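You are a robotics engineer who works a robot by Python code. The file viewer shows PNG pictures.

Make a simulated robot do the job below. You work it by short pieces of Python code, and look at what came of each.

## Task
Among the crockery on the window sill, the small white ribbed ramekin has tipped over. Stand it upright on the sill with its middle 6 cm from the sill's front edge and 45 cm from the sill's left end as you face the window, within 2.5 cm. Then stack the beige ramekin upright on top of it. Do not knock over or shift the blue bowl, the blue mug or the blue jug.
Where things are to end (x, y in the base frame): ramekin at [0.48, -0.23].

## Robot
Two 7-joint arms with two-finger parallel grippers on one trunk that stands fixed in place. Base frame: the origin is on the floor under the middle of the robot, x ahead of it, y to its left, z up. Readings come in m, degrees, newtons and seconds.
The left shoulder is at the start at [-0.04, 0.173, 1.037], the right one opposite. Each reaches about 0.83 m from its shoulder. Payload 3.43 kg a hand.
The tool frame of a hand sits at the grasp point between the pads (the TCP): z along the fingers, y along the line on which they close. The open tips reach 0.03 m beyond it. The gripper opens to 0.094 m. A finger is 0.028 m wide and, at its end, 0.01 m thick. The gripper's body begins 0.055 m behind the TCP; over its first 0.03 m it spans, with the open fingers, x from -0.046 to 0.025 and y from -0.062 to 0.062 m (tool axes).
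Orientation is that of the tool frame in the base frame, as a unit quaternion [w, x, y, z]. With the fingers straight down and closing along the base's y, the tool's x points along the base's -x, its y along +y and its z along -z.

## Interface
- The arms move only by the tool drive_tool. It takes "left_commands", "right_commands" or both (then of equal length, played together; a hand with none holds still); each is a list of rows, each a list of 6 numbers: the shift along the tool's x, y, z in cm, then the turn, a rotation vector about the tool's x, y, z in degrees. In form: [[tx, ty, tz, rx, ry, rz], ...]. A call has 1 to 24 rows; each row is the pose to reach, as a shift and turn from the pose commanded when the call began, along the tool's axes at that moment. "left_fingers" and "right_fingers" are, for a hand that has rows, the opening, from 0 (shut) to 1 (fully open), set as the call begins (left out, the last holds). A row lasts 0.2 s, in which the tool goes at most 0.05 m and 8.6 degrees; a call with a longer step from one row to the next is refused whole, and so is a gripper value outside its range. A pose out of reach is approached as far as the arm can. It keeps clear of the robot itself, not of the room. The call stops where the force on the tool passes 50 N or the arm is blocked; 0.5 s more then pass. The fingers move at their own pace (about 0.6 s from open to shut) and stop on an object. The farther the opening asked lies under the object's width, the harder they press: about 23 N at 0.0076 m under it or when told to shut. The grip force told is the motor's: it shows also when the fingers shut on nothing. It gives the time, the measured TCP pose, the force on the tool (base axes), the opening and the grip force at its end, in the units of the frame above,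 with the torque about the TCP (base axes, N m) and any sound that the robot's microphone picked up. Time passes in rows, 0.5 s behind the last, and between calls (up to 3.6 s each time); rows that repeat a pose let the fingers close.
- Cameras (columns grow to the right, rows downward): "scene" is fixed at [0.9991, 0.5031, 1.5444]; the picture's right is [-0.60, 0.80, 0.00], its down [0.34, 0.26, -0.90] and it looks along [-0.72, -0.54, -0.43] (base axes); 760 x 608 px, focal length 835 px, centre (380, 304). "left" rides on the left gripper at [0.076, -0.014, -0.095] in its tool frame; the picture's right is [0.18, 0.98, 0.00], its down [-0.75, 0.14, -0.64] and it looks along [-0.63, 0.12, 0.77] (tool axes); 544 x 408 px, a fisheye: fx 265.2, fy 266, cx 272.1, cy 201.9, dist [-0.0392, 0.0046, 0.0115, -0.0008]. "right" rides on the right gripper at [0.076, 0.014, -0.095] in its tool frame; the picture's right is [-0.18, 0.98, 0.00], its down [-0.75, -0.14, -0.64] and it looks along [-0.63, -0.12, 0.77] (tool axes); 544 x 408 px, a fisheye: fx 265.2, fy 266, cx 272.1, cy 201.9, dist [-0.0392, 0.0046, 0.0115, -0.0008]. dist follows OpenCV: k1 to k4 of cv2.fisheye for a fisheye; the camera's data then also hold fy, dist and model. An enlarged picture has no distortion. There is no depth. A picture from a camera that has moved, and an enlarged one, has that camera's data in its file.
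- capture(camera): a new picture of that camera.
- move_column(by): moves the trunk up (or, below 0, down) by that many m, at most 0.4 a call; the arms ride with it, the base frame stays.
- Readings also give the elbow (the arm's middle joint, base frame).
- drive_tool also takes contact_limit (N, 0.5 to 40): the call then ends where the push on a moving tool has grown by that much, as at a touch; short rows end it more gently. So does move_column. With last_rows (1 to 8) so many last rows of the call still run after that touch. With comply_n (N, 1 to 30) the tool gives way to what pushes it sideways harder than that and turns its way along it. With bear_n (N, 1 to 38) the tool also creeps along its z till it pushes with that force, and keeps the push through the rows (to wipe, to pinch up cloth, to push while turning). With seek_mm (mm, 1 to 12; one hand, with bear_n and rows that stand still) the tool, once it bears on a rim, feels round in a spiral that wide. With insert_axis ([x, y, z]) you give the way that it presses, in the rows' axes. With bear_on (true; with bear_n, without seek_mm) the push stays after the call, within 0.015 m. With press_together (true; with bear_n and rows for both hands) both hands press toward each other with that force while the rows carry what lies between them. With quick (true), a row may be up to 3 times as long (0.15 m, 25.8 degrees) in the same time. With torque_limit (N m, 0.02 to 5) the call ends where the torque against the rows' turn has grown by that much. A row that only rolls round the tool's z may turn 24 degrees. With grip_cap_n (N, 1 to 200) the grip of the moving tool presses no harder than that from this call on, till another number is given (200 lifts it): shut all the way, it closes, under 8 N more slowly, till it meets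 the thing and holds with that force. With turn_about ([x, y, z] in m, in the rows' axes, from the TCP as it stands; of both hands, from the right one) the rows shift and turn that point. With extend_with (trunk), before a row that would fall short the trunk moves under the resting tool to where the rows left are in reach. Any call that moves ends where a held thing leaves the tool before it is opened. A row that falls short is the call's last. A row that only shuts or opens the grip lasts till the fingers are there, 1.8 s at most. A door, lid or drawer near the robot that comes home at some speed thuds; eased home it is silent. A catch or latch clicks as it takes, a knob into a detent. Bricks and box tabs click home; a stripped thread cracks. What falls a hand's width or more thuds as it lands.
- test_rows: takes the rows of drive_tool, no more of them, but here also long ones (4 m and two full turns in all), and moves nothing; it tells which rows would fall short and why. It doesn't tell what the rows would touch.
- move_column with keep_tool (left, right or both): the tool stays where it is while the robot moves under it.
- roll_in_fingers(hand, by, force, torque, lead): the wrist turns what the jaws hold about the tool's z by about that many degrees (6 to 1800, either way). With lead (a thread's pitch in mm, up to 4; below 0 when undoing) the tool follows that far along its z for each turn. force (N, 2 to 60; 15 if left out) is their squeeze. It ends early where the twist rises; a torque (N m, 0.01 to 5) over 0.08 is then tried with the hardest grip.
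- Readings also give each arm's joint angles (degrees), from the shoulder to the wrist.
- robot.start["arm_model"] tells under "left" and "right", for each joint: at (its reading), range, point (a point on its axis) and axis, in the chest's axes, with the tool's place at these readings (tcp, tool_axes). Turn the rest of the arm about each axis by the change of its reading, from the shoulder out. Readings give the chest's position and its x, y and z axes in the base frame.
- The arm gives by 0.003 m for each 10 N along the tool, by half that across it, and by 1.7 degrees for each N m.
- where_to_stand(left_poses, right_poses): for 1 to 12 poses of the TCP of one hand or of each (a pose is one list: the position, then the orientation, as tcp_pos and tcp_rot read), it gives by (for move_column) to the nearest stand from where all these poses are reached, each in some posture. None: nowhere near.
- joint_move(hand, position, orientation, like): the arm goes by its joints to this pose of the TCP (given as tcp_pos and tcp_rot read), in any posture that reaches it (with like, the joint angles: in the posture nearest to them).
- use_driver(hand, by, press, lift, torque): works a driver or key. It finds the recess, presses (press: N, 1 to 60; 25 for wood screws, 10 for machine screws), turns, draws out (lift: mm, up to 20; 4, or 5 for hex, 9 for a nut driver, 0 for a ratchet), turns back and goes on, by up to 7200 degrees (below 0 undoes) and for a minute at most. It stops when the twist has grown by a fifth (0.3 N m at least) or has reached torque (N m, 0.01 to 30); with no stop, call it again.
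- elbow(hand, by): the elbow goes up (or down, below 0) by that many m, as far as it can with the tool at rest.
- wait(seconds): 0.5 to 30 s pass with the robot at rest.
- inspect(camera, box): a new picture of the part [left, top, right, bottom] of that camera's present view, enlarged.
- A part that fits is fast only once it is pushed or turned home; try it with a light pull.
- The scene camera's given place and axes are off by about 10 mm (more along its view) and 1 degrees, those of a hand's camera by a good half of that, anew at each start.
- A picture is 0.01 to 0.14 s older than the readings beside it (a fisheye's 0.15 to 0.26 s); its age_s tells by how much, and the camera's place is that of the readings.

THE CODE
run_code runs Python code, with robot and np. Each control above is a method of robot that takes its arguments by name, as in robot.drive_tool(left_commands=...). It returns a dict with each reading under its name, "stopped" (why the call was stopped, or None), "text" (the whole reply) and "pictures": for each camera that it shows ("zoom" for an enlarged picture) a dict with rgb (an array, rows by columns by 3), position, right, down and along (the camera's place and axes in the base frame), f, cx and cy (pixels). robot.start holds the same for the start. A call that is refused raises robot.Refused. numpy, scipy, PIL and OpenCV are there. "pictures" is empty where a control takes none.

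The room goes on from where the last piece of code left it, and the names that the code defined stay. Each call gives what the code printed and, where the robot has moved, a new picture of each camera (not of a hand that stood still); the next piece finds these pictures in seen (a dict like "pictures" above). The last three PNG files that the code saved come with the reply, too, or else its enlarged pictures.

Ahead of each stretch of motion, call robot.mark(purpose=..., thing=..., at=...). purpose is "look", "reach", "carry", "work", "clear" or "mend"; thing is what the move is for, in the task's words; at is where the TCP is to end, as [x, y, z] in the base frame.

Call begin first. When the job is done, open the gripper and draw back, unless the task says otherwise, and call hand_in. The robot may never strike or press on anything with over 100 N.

Request:
begin()

```text
The code runs in /workdir/runs/start0.
time: 0.0
left_tcp_pos: [0.2111, 0.2803, 1.2819]
left_tcp_rot: [0.0, 0.0, 1.0, 0.0]
left_contact_force: [0.4, -0.2, 0.5]
left_moment: [-0.01, 0.03, -0.01]
left_grip_width: 0.0939
left_finger_force: 0.1
left_joint angles: [44.3, -20.3, 35.3, 78.2, -7.3, 108.6, -13.8]
left_elbow: [-0.0529, 0.211, 1.3616]
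right_tcp_pos: [0.2178, -0.2017, 1.3148]
right_tcp_rot: [0.0, -0.001, 1.0, 0.0]
right_contact_force: [-0.4, -0.5, 0.0]
right_moment: [-0.01, 0.01, 0.0]
right_grip_width: 0.094
right_finger_force: 0.1
right_joint angles: [53.9, -20.3, 55.8, 70.3, -3.7, 115.2, -1.8]
right_elbow: [-0.0376, -0.193, 1.3589]
trunk travel left (down, up): [-0.311, 0.025]
chest position: [-0.0698, 0.0005, 1.0411]
chest axes: [[0.9941, 0.0004, -0.1088], [-0.0004, 1.0, 0.0], [0.1088, 0.0, 0.9941]]
at 0 s; pictures: scene, right, left
```

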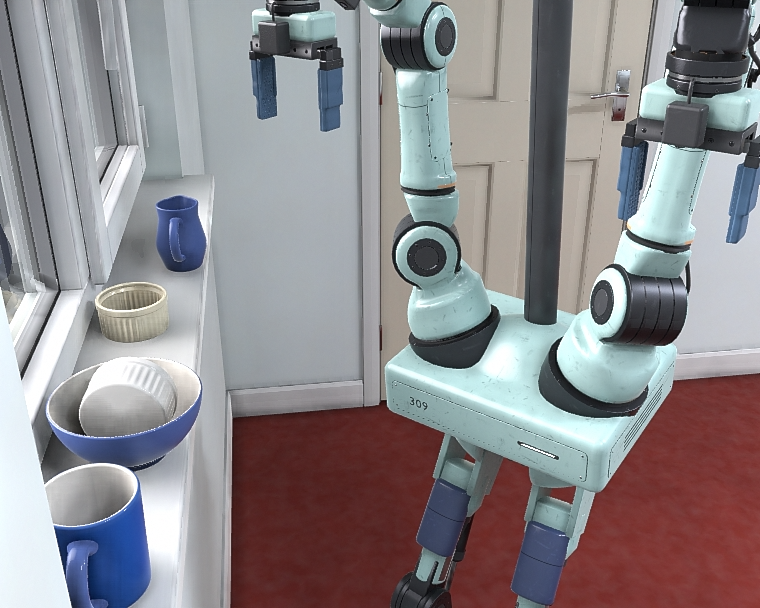

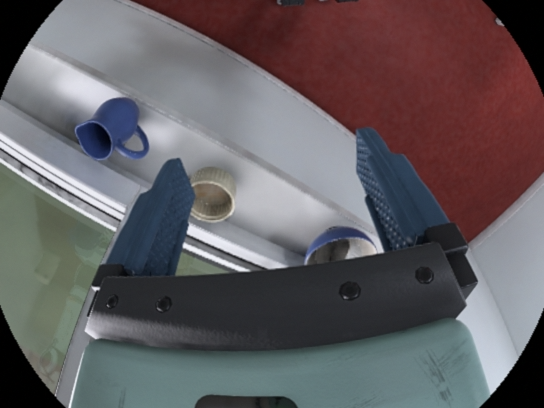

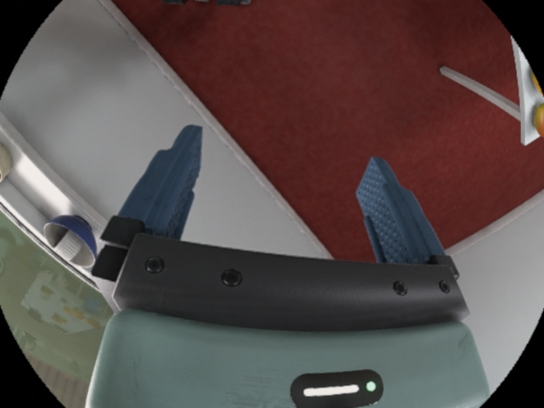

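```python
from PIL import Image
import pprint
print(robot.start.keys())
pprint.pprint(robot.start['arm_model'])
for k,v in robot.start['pictures'].items():
    print(k,{a:b for a,b in v.items() if a!='rgb'})
z1=robot.inspect(camera='scene',box=[30,330,230,490])
z2=robot.inspect(camera='scene',box=[60,180,270,360])
z3=robot.inspect(camera='left',box=[20,190,130,280])
for z in (z1,z2,z3):
    print(z['text']); print({a:b for a,b in z['pictures']['zoom'].items() if a!='rgb'})
```

```text
dict_keys(['stopped', 'text', 'time', 'left_tcp_pos', 'left_tcp_rot', 'left_contact_force', 'left_moment', 'left_grip_width', 'left_finger_force', 'left_joint angles', 'left_elbow', 'right_tcp_pos', 'right_tcp_rot', 'right_contact_force', 'right_moment', 'right_grip_width', 'right_finger_force', 'right_joint angles', 'right_elbow', 'trunk travel left (down, up)', 'chest position', 'chest axes', 'pictures', 'arm_model'])
{'left': {'at': [44.35, -20.3, 35.3, 78.18, -7.34, 108.57, -13.81],
          'axis': [[0.0, 0.3429, 0.9394],
                   [-0.699, 0.6717, -0.2452],
                   [0.2481, -0.0938, -0.9642],
                   [-0.183, 0.9728, -0.1417],
                   [-0.8803, -0.2263, -0.4169],
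                   [-0.2374, 0.9711, -0.0259],
                   [-0.1089, -0.0001, 0.9941]],
          'point': [[0.03, 0.1192, -0.1485],
                    [0.03, 0.1734, 0.0],
                    [0.006, 0.1825, 0.0933],
                    [-0.0162, 0.2112, 0.3188],
                    [0.0521, 0.2345, 0.3904],
                    [0.2302, 0.2803, 0.4747],
                    [0.2379, 0.2803, 0.4052]],
          'range': [[-129.0, 129.0],
                    [-84.0, 118.0],
                    [-147.0, 147.0],
                    [2.0, 147.0],
                    [-164.0, 164.0],
                    [-115.0, 115.0],
                    [-172.0, 172.0]],
          'slides': [False, False, False, False, False, False, False],
          'tcp': [0.2526, 0.2803, 0.271],
          'tool_axes': [[-0.9941, -0.0001, -0.1089],
                        [-0.0001, 1.0, 0.0001],
                        [0.1089, 0.0001, -0.9941]]},
 'right': {'at': [53.86, -20.3, 55.82, 70.32, -3.72, 115.16, -1.77],
           'axis': [[0.0, 0.3429, -0.9394],
                    [0.8076, 0.554, 0.2022],
                    [-0.2046, -0.0584, 0.9771],
                    [-0.0038, 0.9983, 0.0588],
                    [0.8527, -0.0275, 0.5217],
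                    [0.0301, 0.9995, 0.0035],
                    [0.1095, 0.0002, -0.994]],
           'point': [[0.03, -0.1192, -0.1485],
                     [0.03, -0.1734, 0.0],
                     [0.0102, -0.1791, 0.0945],
                     [-0.0012, -0.1926, 0.3223],
                     [0.0614, -0.197, 0.4022],
                     [0.234, -0.2026, 0.5077],
                     [0.2417, -0.2026, 0.4382]],
           'range': [[-129.0, 129.0],
                     [-84.0, 118.0],
                     [-147.0, 147.0],
                     [2.0, 147.0],
                     [-164.0, 164.0],
                     [-115.0, 115.0],
                     [-172.0, 172.0]],
           'slides': [False, False, False, False, False, False, False],
           'tcp': [0.2564, -0.2026, 0.304],
           'tool_axes': [[-0.994, -0.0006, -0.1095],
                         [-0.0006, 1.0, 0.0001],
                         [0.1095, 0.0002, -0.994]]}}
scene {'position': array([0.9991, 0.5031, 1.5444]), 'right': array([-0.6022,  0.7983,  0.    ]), 'down': array([ 0.3408,  0.2571, -0.9043]), 'along': array([-0.7219, -0.5446, -0.4269]), 'f': 835.1, 'cx': 380.0, 'cy': 304.0, 'age_s': 0.028}
right {'position': array([ 0.1416, -0.1886,  1.4071]), 'right': array([ 1.837e-01,  9.830e-01, -8.000e-04]), 'down': array([ 0.754 , -0.1404,  0.6417]), 'along': array([ 0.6306, -0.1185, -0.767 ]), 'f': 265.2, 'cx': 272.1, 'cy': 201.9, 'fy': 266.0, 'dist': array([-0.0392,  0.0046,  0.0115, -0.0008]), 'model': 'fisheye', 'age_s': 0.187}
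left {'position': array([0.1341, 0.2658, 1.3777]), 'right': array([-1.839e-01,  9.829e-01,  3.000e-04]), 'down': array([0.7533, 0.1407, 0.6425]), 'along': array([ 0.6315,  0.1183, -0.7663]), 'f': 265.2, 'cx': 272.1, 'cy': 201.9, 'fy': 266.0, 'dist': array([-0.0392,  0.0046,  0.0115, -0.0008]), 'model': 'fisheye', 'age_s': 0.178}
3.80 times; it has an f, cx and cy of its own
{'position': array([0.9991, 0.5031, 1.5444]), 'right': array([-0.6022,  0.7983,  0.    ]), 'down': array([ 0.3408,  0.2571, -0.9043]), 'along': array([-0.7219, -0.5446, -0.4269]), 'f': 3173.3, 'cx': 1330.0, 'cy': -98.8, 'age_s': 0.028}
3.38 times; it has an f, cx and cy of its own
{'position': array([0.9991, 0.5031, 1.5444]), 'right': array([-0.6022,  0.7983,  0.    ]), 'down': array([ 0.3408,  0.2571, -0.9043]), 'along': array([-0.7219, -0.5446, -0.4269]), 'f': 2820.8, 'cx': 1106.2, 'cy': 418.8, 'age_s': 0.028}
2.16 times; it has an f, cx and cy of its own
{'position': array([0.1341, 0.2658, 1.3777]), 'right': array([-1.839e-01,  9.829e-01,  3.000e-04]), 'down': array([0.7533, 0.1407, 0.6425]), 'along': array([ 0.6315,  0.1183, -0.7663]), 'f': 572.3, 'cx': 888.5, 'cy': 154.4, 'age_s': 0.178}
at 0 s; pictures: 002_zoom.png, 003_zoom.png, 004_zoom.png
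```

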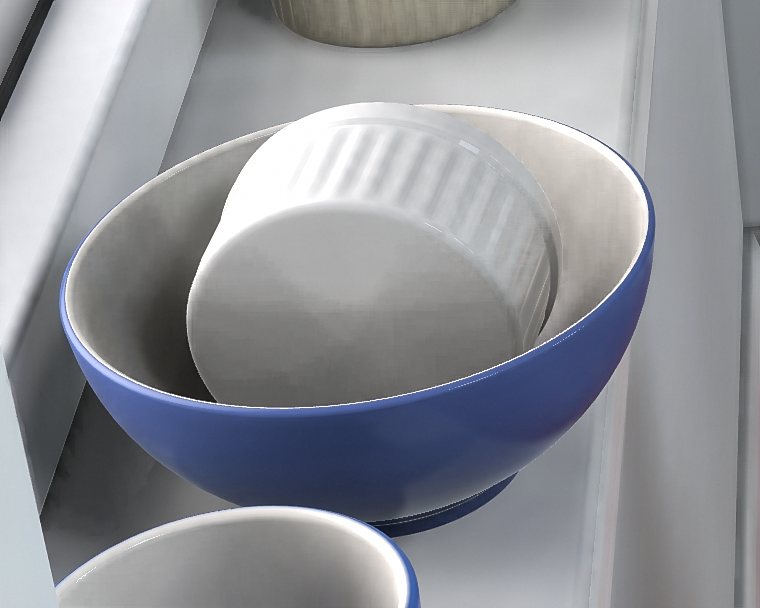

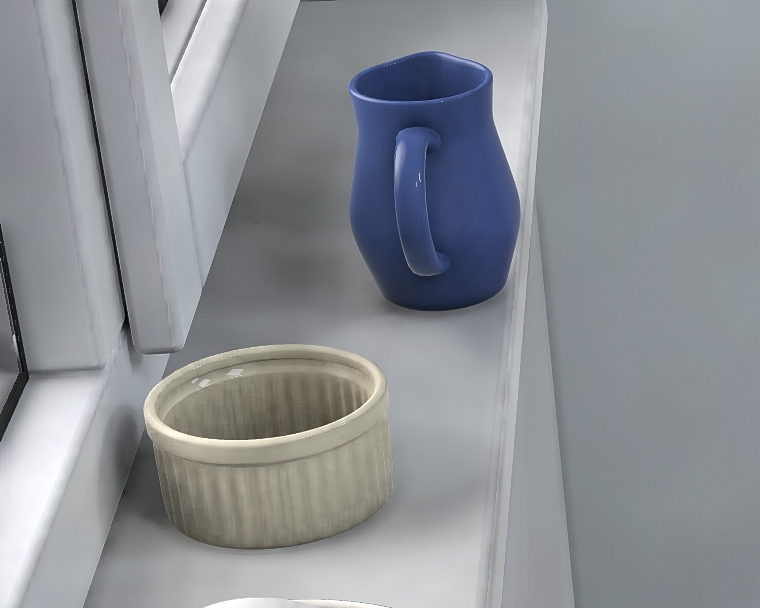

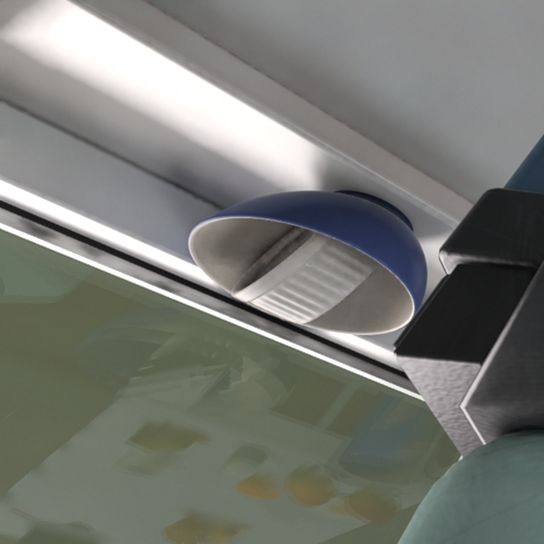

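```python
import cv2
from scipy.spatial.transform import Rotation as Rot
from scipy.optimize import least_squares
np.set_printoptions(precision=4,suppress=True)
S0=robot.start['pictures']
def ray(c,u,v):
    if c.get('model')=='fisheye':
        x=(u-c['cx'])/c['f']; y=(v-c['cy'])/c['fy']
        rd=np.hypot(x,y); k=c['dist']; th=rd
        for i in range(30):
            th=rd/(1+k[0]*th**2+k[1]*th**4+k[2]*th**6+k[3]*th**8)
        d=np.array([x/rd*np.sin(th),y/rd*np.sin(th),np.cos(th)])
    else:
        d=np.array([(u-c['cx'])/c['f'],(v-c['cy'])/c['f'],1.])
    w=d[0]*c['right']+d[1]*c['down']+d[2]*c['along']
    return np.array(c['position']),w/np.linalg.norm(w)
def proj(c,P):
    P=np.atleast_2d(P)-c['position']
    x=P@c['right'];y=P@c['down'];z=P@c['along']
    if c.get('model')=='fisheye':
        r=np.hypot(x,y);th=np.arctan2(r,z);k=c['dist']
        td=th*(1+k[0]*th**2+k[1]*th**4+k[2]*th**6+k[3]*th**8)
        return np.c_[c['cx']+c['f']*td*x/r,c['cy']+c['fy']*td*y/r]
    return np.c_[c['cx']+c['f']*x/z,c['cy']+c['f']*y/z]
def tri(*rs):
    A=np.zeros((3,3));b=np.zeros(3)
    for o,d in rs:
        M=np.eye(3)-np.outer(d,d);A+=M;b+=M@o
    p=np.linalg.solve(A,b)
    return p,[round(float(np.linalg.norm(np.cross(p-o,d))),4) for o,d in rs]
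def onz(c,u,v,z):
    o,d=ray(c,u,v);return o+d*(z-o[2])/d[2]
Z1,Z2,Z3=[z['pictures']['zoom'] for z in (z1,z2,z3)]
Z4=robot.inspect(camera='right',box=[60,80,250,240])['pictures']['zoom']
Z5=robot.inspect(camera='right',box=[285,200,395,290])['pictures']['zoom']
Z6=robot.inspect(camera='scene',box=[0,0,380,608])['pictures']['zoom']
```

```text
at 0 s; pictures: 005_zoom.png, 006_zoom.png, 007_zoom.png
```

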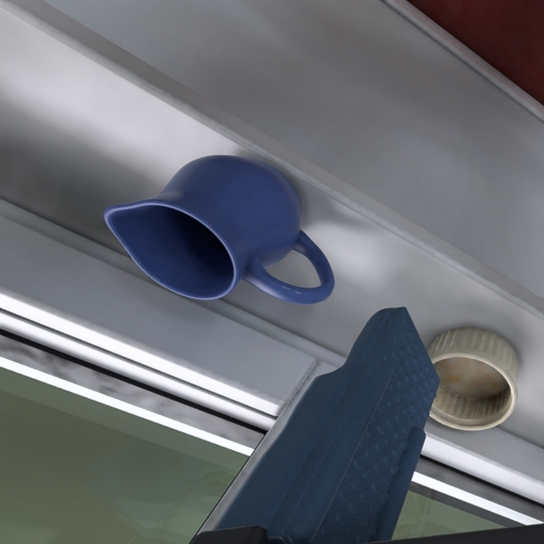

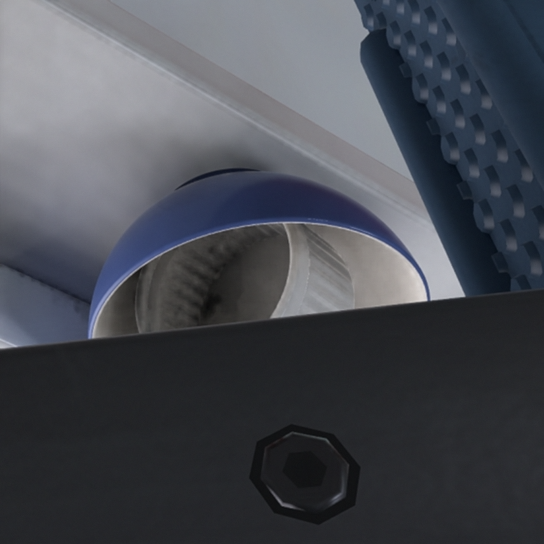

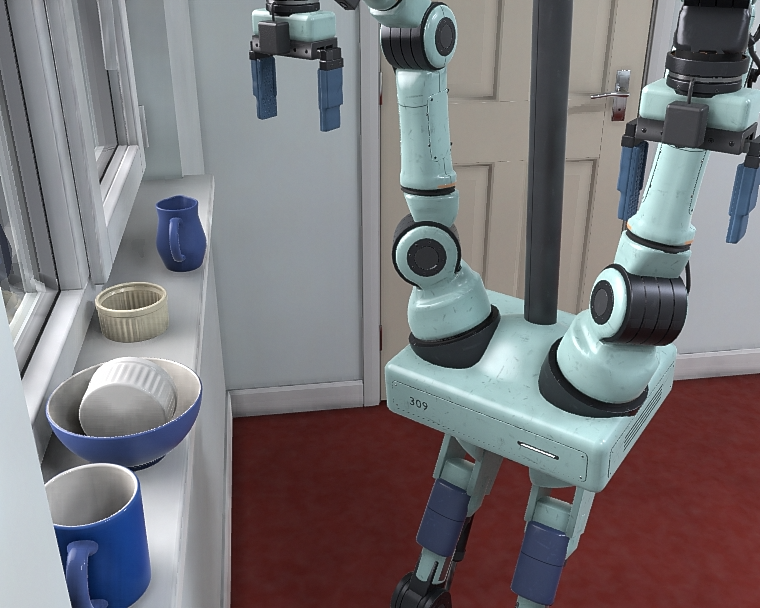

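```python
def circ(c,n,r,N=360):
    n=np.array(n,float);n/=np.linalg.norm(n)
    a=np.cross(n,[0,0,1.]) if abs(n[2])<0.95 else np.cross(n,[1.,0,0]);a/=np.linalg.norm(a);b=np.cross(n,a)
    t=np.linspace(0,2*np.pi,N,endpoint=False)
    return np.array(c)+r*(np.outer(np.cos(t),a)+np.outer(np.sin(t),b))
def cres(cam,pts,c,n,r):
    q=proj(cam,circ(c,n,r,720));pts=np.array(pts,float)
    out=[]
    for p in pts:
        d=np.linalg.norm(q-p,axis=1);i=d.argmin()
        t=q[(i+1)%720]-q[i-1];t/=np.linalg.norm(t)
        e=p-q[i];out.append(t[0]*e[1]-t[1]*e[0])
    return np.array(out)/cam['f']*np.linalg.norm(np.array(c)-cam['position'])*1000
def fit_h(obs,x0):
    f=lambda x:np.concatenate([cres(c,p,x[:3],[0,0,1],x[3]) for c,p in obs])
    s=least_squares(f,x0,diff_step=None,x_scale=0.01);return s.x,np.abs(s.fun).max()
beige_obs=[(Z2,[(144,409),(170,374),(220,353),(290,344),(350,352),(386,385),(360,415),(300,436),(230,444),(170,436)]),
 (Z4,[(460,353),(495,366),(516,400),(500,424),(470,431),(438,420),(436,359)])]
print('beige',fit_h(beige_obs,[0.4,-0.25,1.1,0.045]))
bowl_obs=[(Z1,[(60,303),(80,245),(160,176),(260,130),(450,104),(560,120),(630,163),(655,225),(620,290),(540,350),(430,392),(300,412),(180,405),(95,365)]),
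 (Z3,[(188,245),(210,220),(260,216),(320,230),(380,260),(417,305),(400,331),(360,335),(300,324),(230,293),(200,268)]),
 (Z5,[(89,335),(100,305),(140,263),(200,234),(280,221),(350,228),(400,252),(428,290)])]
print('bowl',fit_h(bowl_obs,[0.55,-0.05,1.1,0.08]))
print('bowl',fit_h(bowl_obs[:2],[0.55,-0.05,1.1,0.08]))
print('bowl',fit_h(bowl_obs[1:],[0.55,-0.05,1.1,0.08]))
print('spout',tri(ray(Z2,433,52),ray(Z4,106,212)))
print(proj(S0['scene'],[robot.start['right_tcp_pos'],robot.start['left_tcp_pos']]))
```

```text
beige (array([ 0.3836, -0.0696,  1.1059,  0.257 ]), np.float64(32.99930210206363))
bowl (array([ 0.5795, -0.1243,  1.0966,  0.0751]), np.float64(14.241784102376945))
bowl (array([ 0.5791, -0.1208,  1.0984,  0.0748]), np.float64(13.416704013907934))
bowl (array([ 0.592 , -0.1269,  1.0877,  0.0776]), np.float64(1.241731069750301))
spout (array([ 0.1935, -0.4792,  1.1386]), [0.0112, 0.0112])
[[306.4263 112.4911]
 [688.8183 211.9251]]
at 0 s; pictures: none, as the robot has not moved
```

```python
Z7=robot.inspect(camera='scene',box=[225,20,385,148])['pictures']['zoom']
Z8=robot.inspect(camera='scene',box=[590,120,760,256])['pictures']['zoom']
Z9=robot.inspect(camera='scene',box=[70,345,197,447])['pictures']['zoom']
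```

```text
at 0 s; pictures: 008_zoom.png, 009_zoom.png, 010_zoom.png
```

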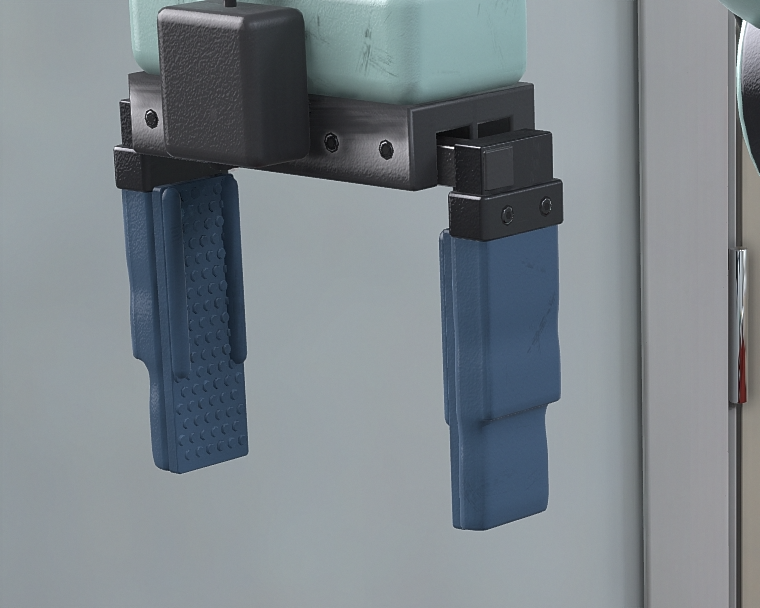

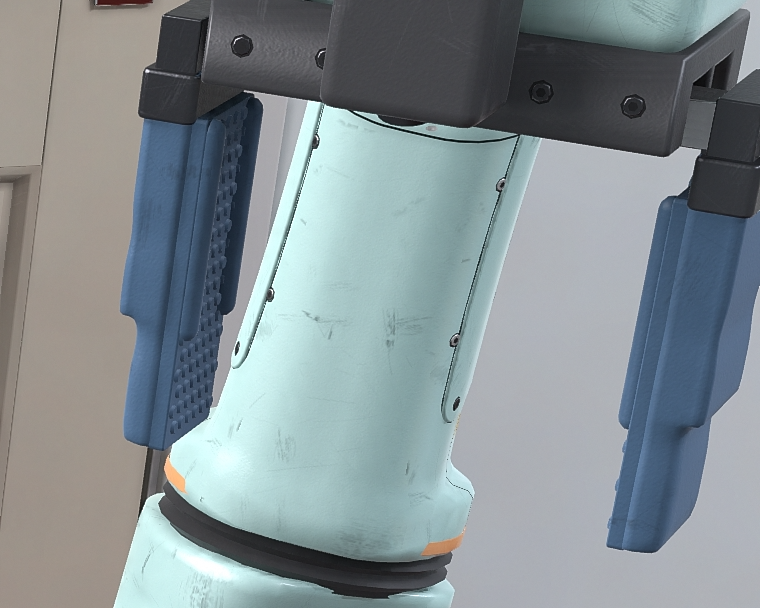

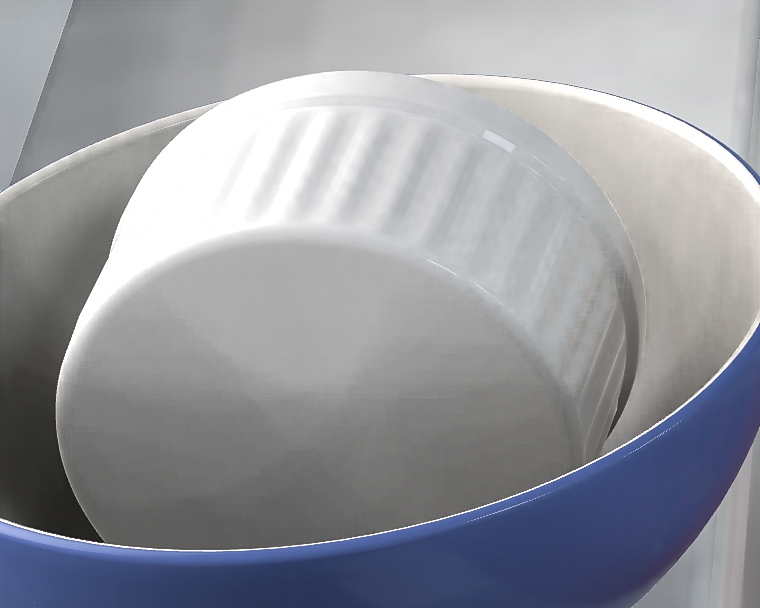

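```python
Z10=robot.inspect(camera='right',box=[130,140,250,260])['pictures']['zoom']
Z11=robot.inspect(camera='right',box=[320,110,440,230])['pictures']['zoom']
Z12=robot.inspect(camera='scene',box=[70,260,197,362])['pictures']['zoom']
```

```text
at 0 s; pictures: 011_zoom.png, 012_zoom.png, 013_zoom.png
```

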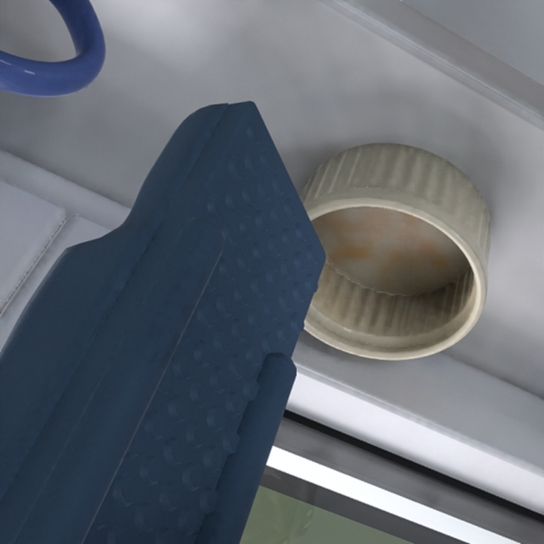

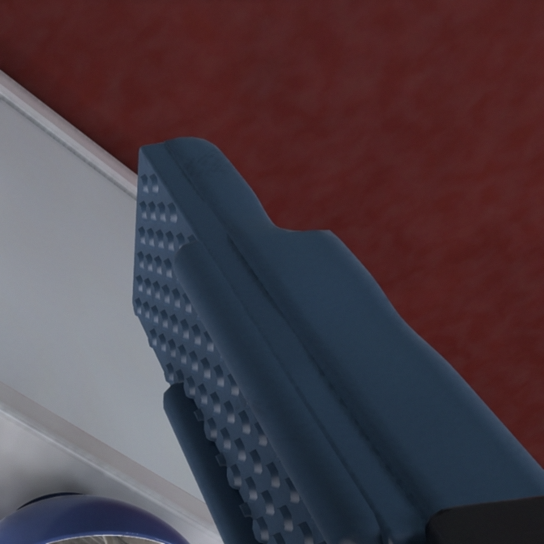

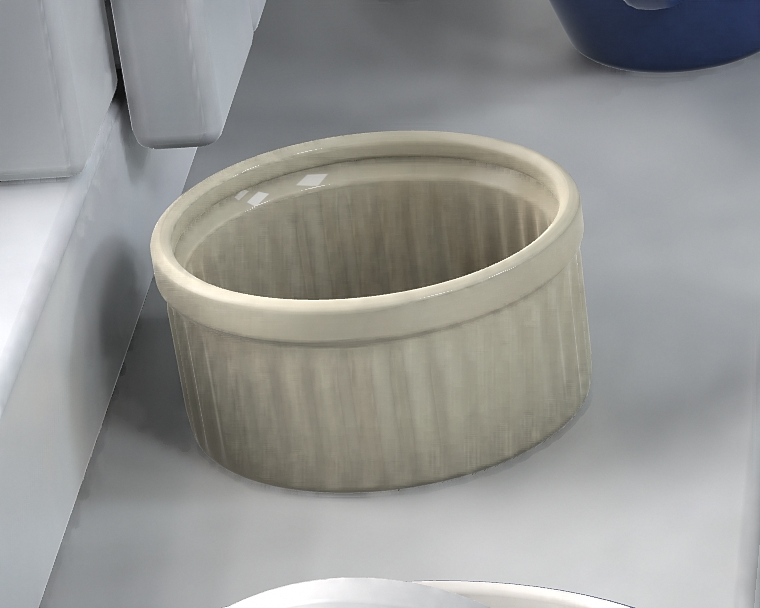

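```python
Z13=robot.inspect(camera='left',box=[130,100,250,220])['pictures']['zoom']
Z14=robot.inspect(camera='left',box=[320,130,440,250])['pictures']['zoom']
Z15=robot.inspect(camera='left',box=[40,210,102,272])['pictures']['zoom']
```

```text
at 0 s; pictures: 014_zoom.png, 015_zoom.png, 016_zoom.png
```

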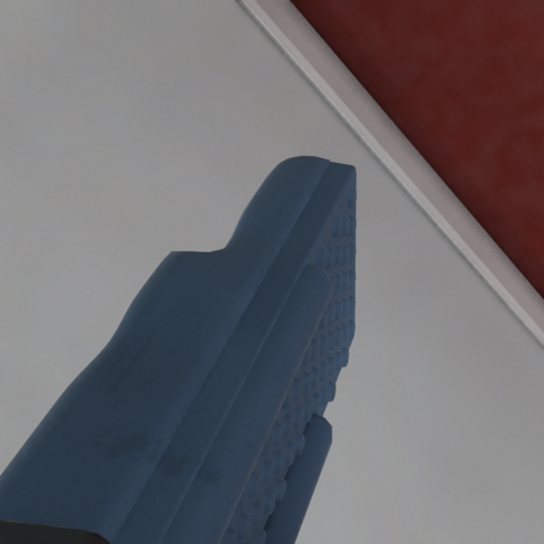

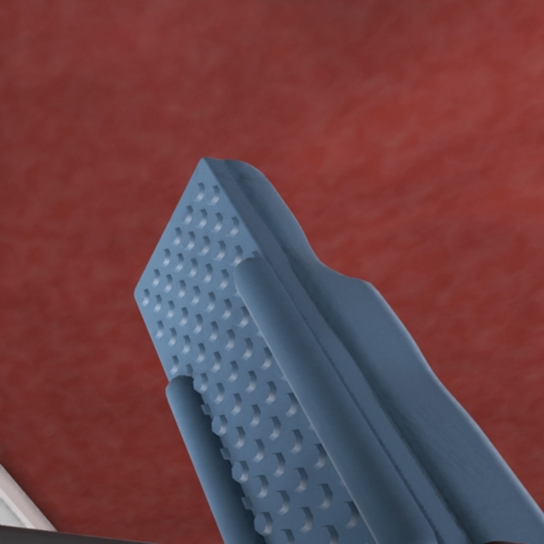

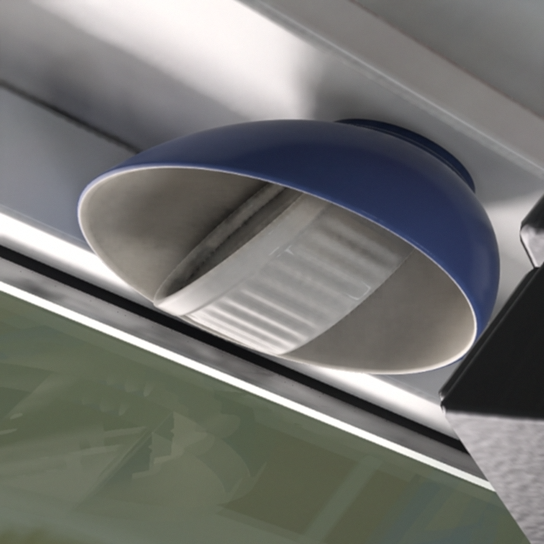

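```python
def q2R(q): return Rot.from_quat([q[1],q[2],q[3],q[0]]).as_matrix()
def R2q(R):
    q=Rot.from_matrix(R).as_quat();return [float(q[3]),float(q[0]),float(q[1]),float(q[2])]
def corr(c,e):
    A=np.c_[c['right'],c['down'],c['along']]
    U,_,Vt=np.linalg.svd(A);A=U@Vt
    B=A@Rot.from_rotvec(e[3:]).as_matrix()
    d=dict(c);d['position']=c['position']+A@e[:3];d['right'],d['down'],d['along']=B.T
    return d
for z in (Z1,Z2,Z6,Z7,Z8,Z9,Z12,S0['scene']): z['cam']='scene'
for z in (Z4,Z5,Z10,Z11,S0['right']): z['cam']='right'
for z in (Z3,Z13,Z14,Z15,S0['left']): z['cam']='left'
def cres(cam,pts,c,n,r):
    # signed distance (mm at the object) of pixels from the projected circle
    n=np.array(n,float);n/=np.linalg.norm(n)
    a=np.cross(n,[0,0,1.]) if abs(n[2])<0.95 else np.cross(n,[1.,0,0]);a/=np.linalg.norm(a);b=np.cross(n,a)
    v=np.array(c)-cam['position'];D=np.linalg.norm(v)
    Hi=np.linalg.inv(np.c_[r*a,r*b,v])
    out=[]
    for p in pts:
        d=ray(cam,*p)[1];w=Hi@d;m=np.hypot(w[0],w[1])
        g=(w[0]*Hi[0]+w[1]*Hi[1])/m-Hi[2];g=g-d*(g@d)
        out.append((m-w[2])/np.linalg.norm(g)*D*1000)
    return np.array(out)
def pres(cam,uv,P):
    return (proj(cam,P)[0]-uv)/cam['f']*np.linalg.norm(P-cam['position'])*1000
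def lres(cam,pts,P,D):
    out=[]
    for p in pts:
        o,d=ray(cam,*p);n=np.cross(D,P-o);L=np.linalg.norm(n);n/=L
        out.append(n@d*L/np.linalg.norm(np.cross(d,D))*1000)
    return np.array(out)
st=robot.start
PR,RR=np.array(st['right_tcp_pos']),q2R(st['right_tcp_rot']);PL,RL=np.array(st['left_tcp_pos']),q2R(st['left_tcp_rot'])
tips=[(Z7,(178,473),PR,RR,-1,-1),(Z7,(248,455),PR,RR,1,-1),(Z7,(453,527),PR,RR,-1,1),
      (Z8,(163,450),PL,RL,-1,-1),(Z8,(607,547),PL,RL,-1,1),
      (Z10,(254,101),PR,RR,1,-1),(Z10,(327,256),PR,RR,-1,-1),(Z11,(139,147),PR,RR,1,1),(Z11,(132,305),PR,RR,-1,1),
      (Z13,(356,166),PL,RL,1,-1),(Z13,(355,333),PL,RL,-1,-1),(Z14,(204,156),PL,RL,1,1),(Z14,(134,293),PL,RL,-1,1)]
bowl_obs=[(Z1,[(60,303),(80,243),(160,174),(260,130),(450,104),(560,121),(630,165),(655,225),(620,290),(540,355),(430,394),(300,414),(180,405),(95,367)]),
 (Z15,[(78,208),(98,177),(160,163),(270,179),(380,222),(450,272),(479,325),(455,363),(390,375),(320,365),(150,303),(98,255)]),
 (Z5,[(89,335),(100,305),(140,263),(200,234),(280,220),(350,227),(400,251),(429,290)])]
beige_obs=[(Z12,[(150,248),(175,200),(250,158),(330,137),(410,131),(490,139),(555,163),(581,203),(545,258),(460,294),(340,314),(240,309),(175,285)]),
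 (Z10,[(320,204),(370,196),(430,210),(472,247),(487,290),(470,331),(430,355),(385,360),(340,350),(308,332)])]
beige_base=[(Z12,[(205,452),(250,479),(340,492),(430,484),(510,460),(570,422),(590,385)]),(Z10,[(345,151),(385,143),(430,153),(465,176)])]
bowl_foot=[(Z15,[(340,121),(365,119),(410,130),(450,153),(473,180)]),(Z1,[(392,536),(440,526),(490,501),(514,478)]),(Z5,[(182,184),(205,173),(235,168)])]
w_rim=[(Z9,[(112,245),(135,185),(180,132),(230,99),(290,77),(360,70),(430,79),(500,106),(560,147),(610,205),(640,270),(645,330),(633,390)]),
       (Z15,[(155,300),(175,265),(215,225),(262,187),(200,282),(250,243),(298,197)]),
       (Z5,[(285,226),(291,255),(285,290),(272,315),(136,300),(141,272)])]
w_base=[(Z9,[(100,535),(70,480),(56,410),(72,340),(120,283),(190,240),(290,224),(380,238),(460,272),(530,330),(575,400),(583,455)]),
        (Z15,[(412,250),(385,282),(340,320),(290,350)])]
edge=[(Z1,[(640,60),(622,330),(598,560)]),(Z2,[(538,30),(517,300),(495,590)]),(Z4,[(60,18),(230,130),(400,228),(540,308)]),(Z5,[(130,28),(300,145),(410,205)]),(Z15,[(290,10),(420,90),(540,160)]),(Z3,[(120,10),(300,120)])]
back=[(Z1,[(216,5),(162,168),(78,395),(42,510)]),(Z12,[(140,320),(42,600)]),(Z3,[(5,103),(110,153),(220,206)]),(Z10,[(450,358),(540,399)])]
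names=['scene','right','left']
def unpack(x):
    E={n:x[6*i:6*i+6] for i,n in enumerate(names)}
    return E,x[18:]
def axis(az,el): return np.array([np.cos(el)*np.cos(az),np.cos(el)*np.sin(az),np.sin(el)])
def resid(x,detail=False):
    E,y=unpack(x);C=lambda c:corr(c,E[c['cam']]);r={}
    r['prior']=np.r_[E['scene'][:3]/[.008,.008,.015],E['scene'][3:]/.015,E['right'][:3]/.005,E['right'][3:]/.009,E['left'][:3]/.005,E['left'][3:]/.009]
    hw,tz,hy=y[0:3]
    r['tp']=np.array([(hw-.0135)/.002,(tz-.03)/.001,(hy-.047)/.001])
    r['tips']=np.concatenate([pres(C(c),uv,P+R@[sx*hw,sy*hy,tz])/(0.8 if c['cam']=='scene' else 0.3) for c,uv,P,R,sx,sy in tips])
    zs=y[3]
    r['bowl']=np.concatenate([cres(C(c),p,y[4:7],[0,0,1],y[7]) for c,p in bowl_obs])
    r['foot']=np.concatenate([cres(C(c),p,[y[4],y[5],zs],[0,0,1],y[8]) for c,p in bowl_foot])
    r['beige']=np.concatenate([cres(C(c),p,y[9:12],[0,0,1],y[12]) for c,p in beige_obs])
    r['bbase']=np.concatenate([cres(C(c),p,[y[9],y[10],zs+.002],[0,0,1],y[13]) for c,p in beige_base])
    n=axis(y[17],y[18])
    r['wrim']=np.concatenate([cres(C(c),p,y[14:17],n,y[19]) for c,p in w_rim])/1.5
    r['wbase']=np.concatenate([cres(C(c),p,y[14:17]-n*y[20],n,y[21]) for c,p in w_base])/1.5
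    D=axis(y[22],0);N=np.array([D[1],-D[0],0])
    r['edge']=np.concatenate([lres(C(c),p,N*y[23]+[0,0,zs],D) for c,p in edge])/4
    r['back']=np.concatenate([lres(C(c),p,N*y[24]+[0,0,zs],D) for c,p in back])/2
    if detail: return r
    return np.concatenate(list(r.values()))
x0=np.r_[np.zeros(18),.0135,.03,.047,1.02,.59,-.125,1.09,.077,.035,.42,-.33,1.07,.043,.04,.58,-.14,1.07,np.radians(-130),-.2,.043,.045,.04,np.radians(48),.45,.6]
sol=least_squares(resid,x0,x_scale=0.01,loss='soft_l1')
E,Y=unpack(sol.x)
lab='hw tz hy zs bx by bz br footr gx gy gz gr gbr wx wy wz waz wel wr wh wbr silldir front back'.split()
cov=np.linalg.inv(sol.jac.T@sol.jac);sd=np.sqrt(np.diag(cov))[18:]
print(E)
for l,v,s in zip(lab,Y,sd): print(l,round(v,4),'+-',round(s,4))
for k,v in resid(sol.x,True).items(): print(k,np.round(v,1))
```

```text
{'scene': array([-0.0004, -0.0022,  0.009 , -0.0161,  0.0089,  0.0076]), 'right': array([ 0.0011,  0.001 ,  0.0024, -0.0019,  0.0109, -0.0049]), 'left': array([-0.0076,  0.0021,  0.0018,  0.0028, -0.0033,  0.0003])}
hw 0.0136 +- 0.0002
tz 0.03 +- 0.001
hy 0.0476 +- 0.0004
zs 1.0294 +- 0.0016
bx 0.5777 +- 0.0012
by -0.1221 +- 0.0018
bz 1.0984 +- 0.0016
br 0.0743 +- 0.0003
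footr 0.0332 +- 0.001
gx 0.4008 +- 0.001
gy -0.3389 +- 0.0017
gz 1.0755 +- 0.0014
gr 0.0454 +- 0.0004
gbr 0.0419 +- 0.0007
wx 0.5604 +- 0.0016
wy -0.1388 +- 0.002
wz 1.0781 +- 0.002
waz -2.3722 +- 0.016
wel -0.1396 +- 0.0201
wr 0.0466 +- 0.0009
wh 0.0505 +- 0.0014
wbr 0.0407 +- 0.0008
silldir 0.7876 +- 0.0054
front 0.4375 +- 0.0017
back 0.5867 +- 0.0019
prior [-0.1 -0.3  0.6 -1.1  0.6  0.5  0.2  0.2  0.5 -0.2  1.2 -0.5 -1.5  0.4
  0.4  0.3 -0.4  0. ]
tp [ 0.  -0.   0.6]
tips [ 0.2  0.3 -0.1 -0.4 -0.3 -0.1  0.2  0.5 -0.2 -0.1 -0.1 -0.1 -0.  -0.1
 -0.   0.1  0.1  0.   0.  -0.1 -0.1  0.6 -0.4 -0.1  0.5 -0.3]
bowl [-0.1  0.1  0.2  0.4  0.1  0.2 -0.4  0.5 -0.2  0.9  0.1  0.1  0.2  0.1
 -0.3  0.  -0.1 -0.4  0.   0.2 -0.1  0.1 -0.1 -1.2  0.7 -0.3  0.1 -0.2
  0.  -0.1 -0.2 -0.1 -0.4  0.4]
foot [-0.2 -0.1 -0.2 -0.3  0.1 -0.7 -0.3 -0.   0.2  0.5  0.5  0.4]
beige [-0.2  0.5  0.9  0.9  0.4 -0.2 -0.6 -0.3  0.8  0.3  0.1 -0.  -0.3 -0.5
  0.1  1.   0.1 -0.1 -0.5 -0.3 -0.1  0.  -0.1]
bbase [ 0.2  0.  -0.1  0.1  0.3  0.3  0.2 -0.4 -0.  -0.2 -0.3]
wrim [-1.7 -0.9 -0.4 -0.1  0.1  0.  -0.  -0.2 -0.2 -0.1  0.2 -0.1 -0.3  0.4
  2.8  5.   6.   3.2  2.7  0.5 -0.6  1.6  2.9  2.9  1.7  2.8]
wbase [-1.6 -0.6  0.7  1.5  1.2  0.8 -0.3 -1.  -1.1 -0.7  0.3  0.4 -0.2 -0.3
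  0.1  0.2]
edge [-0.7 -0.3 -0.6 -0.7 -0.4 -0.2  1.5 -0.2 -0.   0.3  1.  -0.7 -0.3  0.8
  0.5  0.7  1.6  1.3]
back [ 0.3  0.5 -0.3  0.2  0.5  0.3 -1.  -0.5 -0.1 -0.5 -0.4]
at 0 s; pictures: none, as the robot has not moved
```

```python
C=lambda c:corr(c,E[c['cam']])
Z16=robot.inspect(camera='right',box=[300,215,382,280])['pictures']['zoom'];Z16['cam']='right'
def enh(c,box=None,s=2):
    im=c['rgb'].copy()
    if box: im=im[box[1]:box[3],box[0]:box[2]]
    im=cv2.resize(im,None,fx=s,fy=s,interpolation=cv2.INTER_CUBIC)
    l=cv2.cvtColor(im,cv2.COLOR_RGB2LAB);l[...,0]=cv2.createCLAHE(3.0,(4,4)).apply(l[...,0]);return cv2.cvtColor(l,cv2.COLOR_LAB2RGB)
Image.fromarray(enh(Z15,[130,150,450,390],3)).save('a.png')
Image.fromarray(enh(Z5,[100,190,400,360],3)).save('b.png')
Image.fromarray(enh(Z9,None,1.5)).save('c.png')
```

```text
at 0 s; pictures: a.png, b.png, c.png
```

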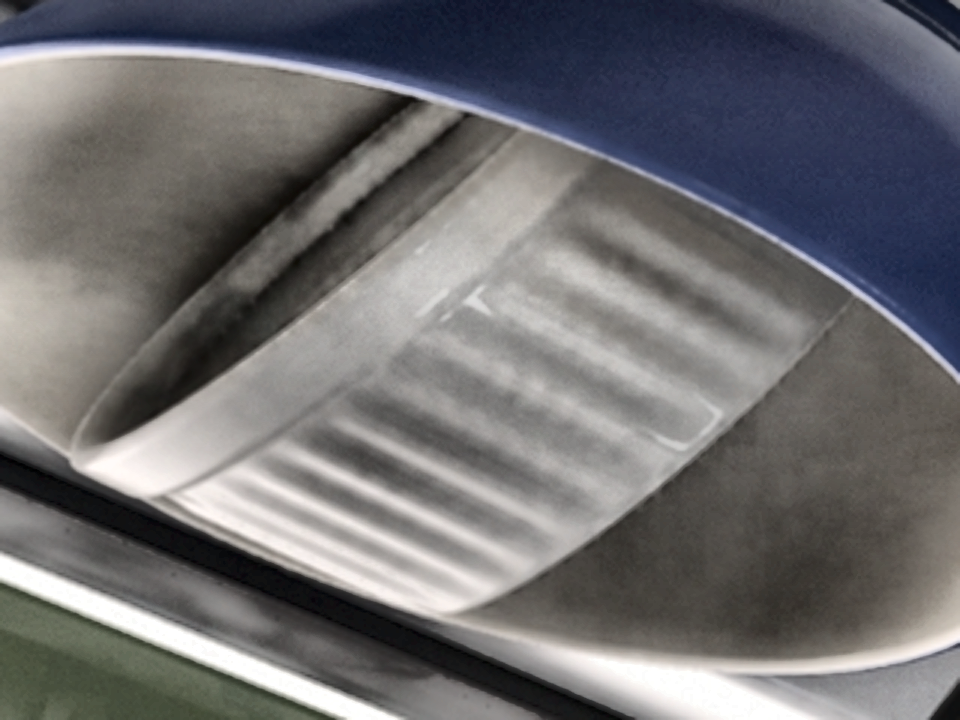

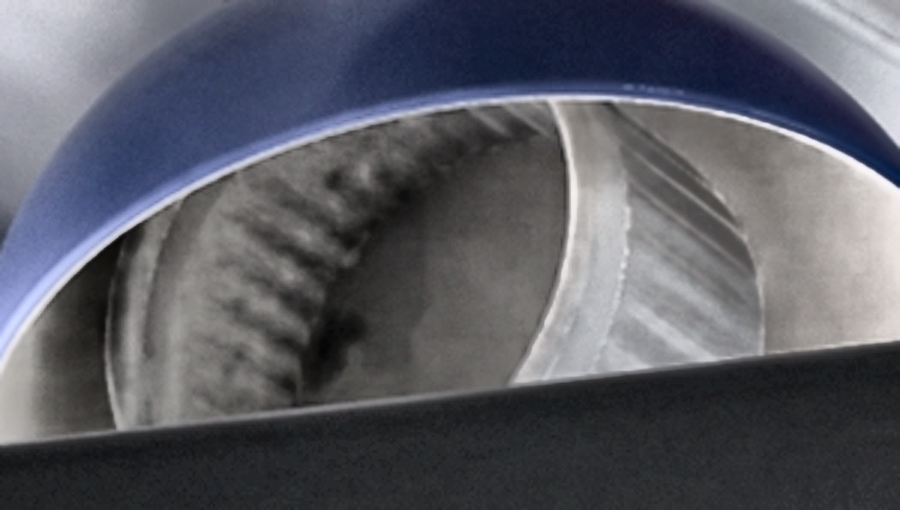

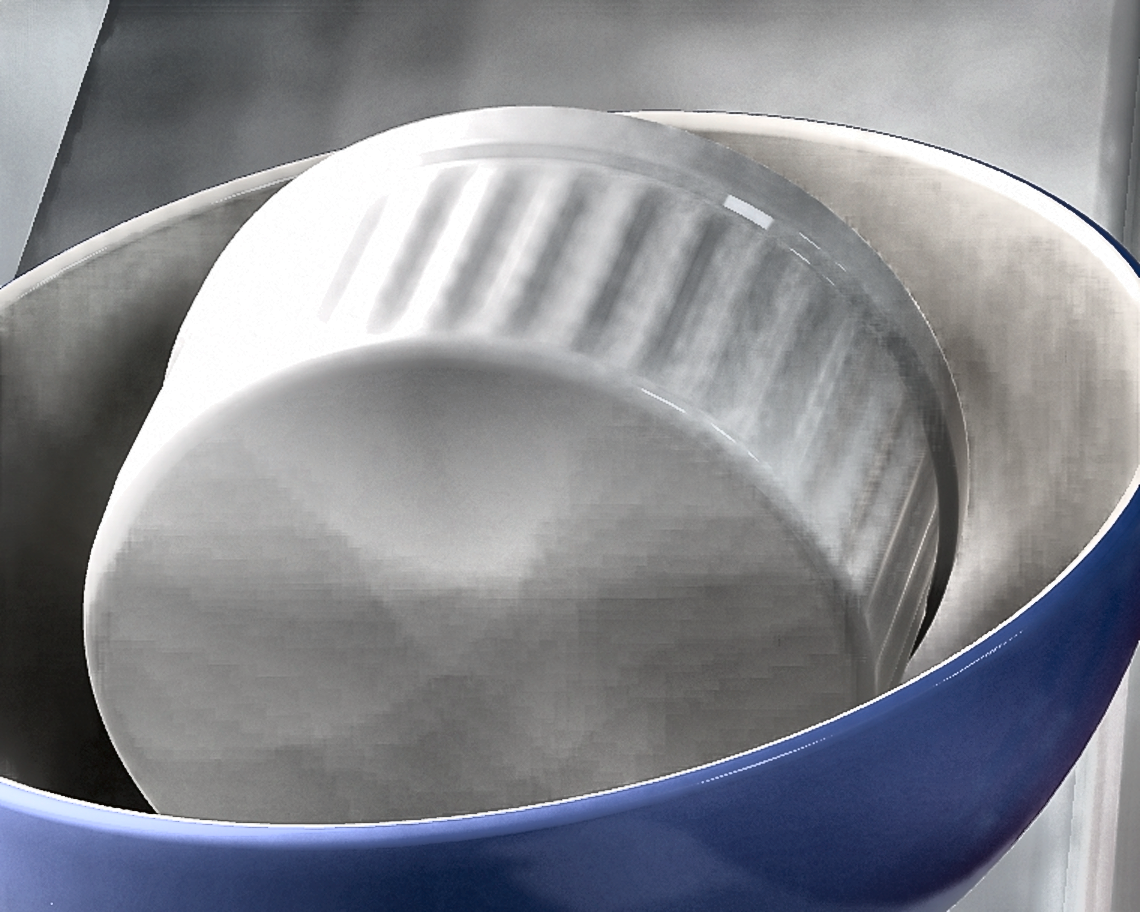

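```python
A=lambda p:[(130+u/3,150+v/3) for u,v in p]
B=lambda p:[(100+u/3,190+v/3) for u,v in p]
Cc=lambda p:[(u/1.5,v/1.5) for u,v in p]
o_top=[(Z9,Cc([(250,217),(330,153),(430,115),(540,106),(650,121),(750,160),(840,218)])),(Z15,A([(72,455),(100,400),(200,287),(300,188),(400,98)])),(Z5,B([(122,240),(106,330),(116,425)]))]
o_crest=[(Z15,A([(130,432),(220,372),(320,303),(420,220),(515,135)])),(Z5,B([(555,105),(572,190),(562,280),(520,375)]))]
o_lip=[(Z9,Cc([(430,152),(540,142),(640,158),(735,196),(850,272),(920,370),(953,460),(955,550),(920,648)])),(Z15,A([(160,497),(260,445),(360,375),(450,297),(585,160)])),(Z5,B([(618,130),(629,210),(620,290),(598,365)]))]
o_base=[(Z9,Cc([(155,810),(105,725),(84,620),(92,555),(250,375),(450,335),(650,388),(750,453),(850,585)])),(Z15,A([(850,298),(760,398),(660,490),(560,560),(470,607)])),(Z5,B([(748,240),(761,290),(763,345)]))]
def wres(y,det=False):
    n=axis(y[3],y[4]);c=y[:3]
    r=[np.concatenate([cres(C(k),p,c,n,y[5]) for k,p in o_top]),
       np.concatenate([cres(C(k),p,c+n*.0015,n,y[5]-.002) for k,p in o_crest]),
       np.concatenate([cres(C(k),p,c-n*y[6],n,y[7]) for k,p in o_lip]),
       np.concatenate([cres(C(k),p,c-n*y[8],n,y[9]) for k,p in o_base])]
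    return r if det else np.concatenate(r)
s=least_squares(wres,[.56,-.139,1.078,-2.37,-.14,.045,.009,.045,.047,.041],x_scale=.01,loss='soft_l1');W=s.x
print(W,np.degrees(W[3:5]))
for r in wres(W,True):print(np.round(r,1))
def draw(c,curves,name,col=(255,0,0)):
    im=np.ascontiguousarray(c['rgb'].copy())
    for P in curves:
        q=proj(C(c),P);cv2.polylines(im,[np.int32(np.clip(q,-5000,5000)*16)],False,col,1,cv2.LINE_AA,4)
    Image.fromarray(im).save(name)
n=axis(*W[3:5]);cv=[circ(W[:3],n,W[5]),circ(W[:3]-n*W[6],n,W[7]),circ(W[:3]-n*W[8],n,W[9])]
draw(Z1,cv,'a.png');draw(Z15,cv,'b.png');draw(Z5,cv,'c.png')
D=axis(Y[22],0);N=np.array([D[1],-D[0],0]);UP=np.array([0,0,1.])
sill=lambda p:np.array([p[0]*D[0]+p[1]*D[1],p[0]*N[0]+p[1]*N[1]])
print('bowl',sill(Y[4:6]),'beige',sill(Y[9:11]),'white',sill(W[:3]-n*.023),'target',sill([.48,-.23]),Y[23:])
```

```text
[ 0.5631 -0.1382  1.078  -2.3546 -0.1425  0.0486  0.0113  0.0481  0.048
  0.04  ] [-134.9107   -8.165 ]
[-2.8 -1.4 -0.7 -0.6 -0.5 -0.4 -0.   0.4  3.2  7.   9.7 11.6  5.6  3.5
  0.3]
[ 1.2  1.6  2.   1.  -0.5  0.4  3.2  5.   5.5]
[-0.5 -0.   0.  -0.1  0.6  0.3  0.2 -0.5 -2.4  1.   0.3  0.7 -0.3  2.2
 -0.8  0.3  1.3  2.2]
[-2.5 -0.9  1.1  2.   2.1  0.4 -0.9 -0.6  0.8 -0.2  0.4  1.4  0.3  0.7
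 -0.  -0.7 -0.9]
bowl [0.3211 0.4956] beige [0.0426 0.5231] white [0.3221 0.4966] target [0.1757 0.5024] [0.4375 0.5867]
at 0 s; pictures: a.png, b.png, c.png
```

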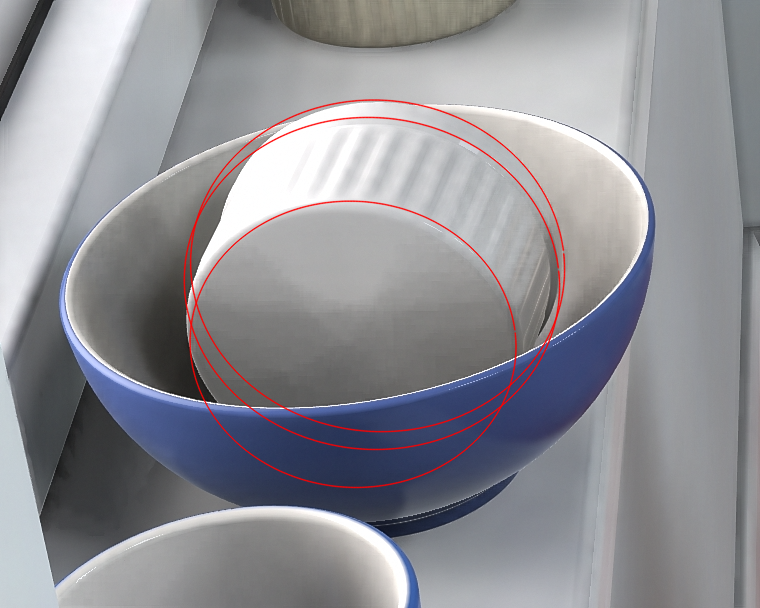

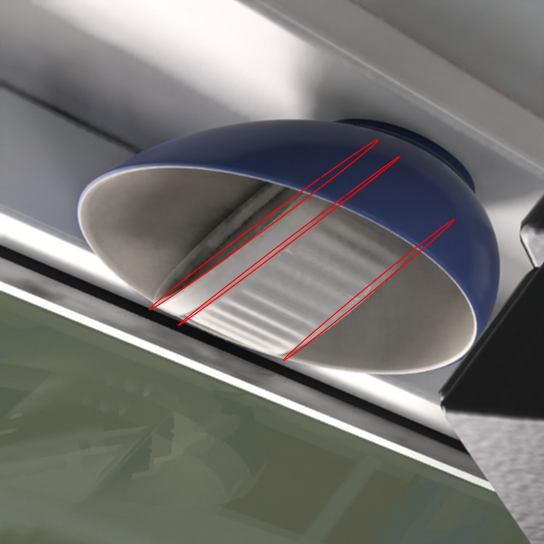

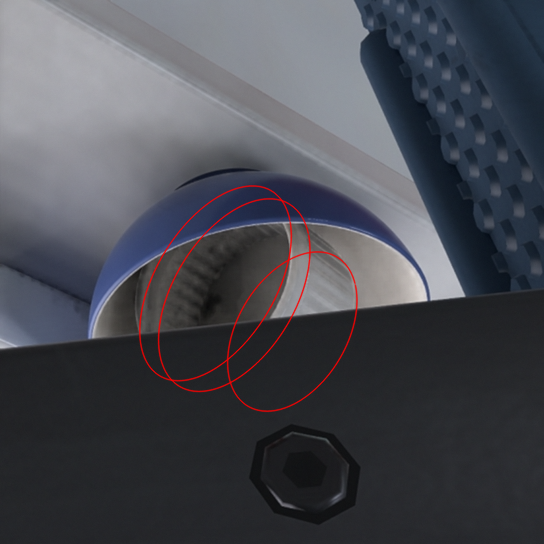

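```python
best=None
for az in (-160,-152,-145):
  for el in (-.2,-.05,.1):
    s=least_squares(wres,[.557,-.135,1.08,np.radians(az),el,.043,.009,.043,.045,.04],x_scale=.01,loss='soft_l1')
    if best is None or s.cost<best.cost: best=s
W=best.x;print(W,np.degrees(W[3:5]),best.cost)
for r in wres(W,True):print(np.round(r,1))
n=axis(*W[3:5]);cv=[circ(W[:3],n,W[5]),circ(W[:3]-n*W[6],n,W[7]),circ(W[:3]-n*W[8],n,W[9])]
draw(Z1,cv,'a.png');draw(Z15,cv,'b.png');draw(Z5,cv,'c.png')
print('white',W[:3]-n*.023,sill(W[:3]-n*.023))
```

```text
[ 0.5558 -0.1384  1.0828 -2.4948  0.0392  0.044   0.008   0.0445  0.0448
  0.0429] [-142.9424    2.2454] 3.6013363589887755
[ 0.4  0.4  0.4  0.1  0.2 -0.   0.1 -0.6 -0.4 -0.3  0.2  0.9  0.1 -0.2
 -0. ]
[-0.  -0.4  0.2  0.4  0.8 -0.4 -0.4 -0.2 -0.2]
[-0.4  0.1  0.1 -0.1  0.2 -0.3 -0.2 -0.   0.4 -0.1  0.1  0.4  0.  -0.9
  0.7 -0.1 -0.4 -0. ]
[ 0.2 -0.  -0.3 -0.3 -0.   0.5  0.3  0.3  0.   0.4  0.6  0.7 -0.  -0.6
  0.  -0.2 -0.5]
white [ 0.5741 -0.1246  1.0819] [0.3168 0.4948]
at 0 s; pictures: a.png, b.png, c.png
```

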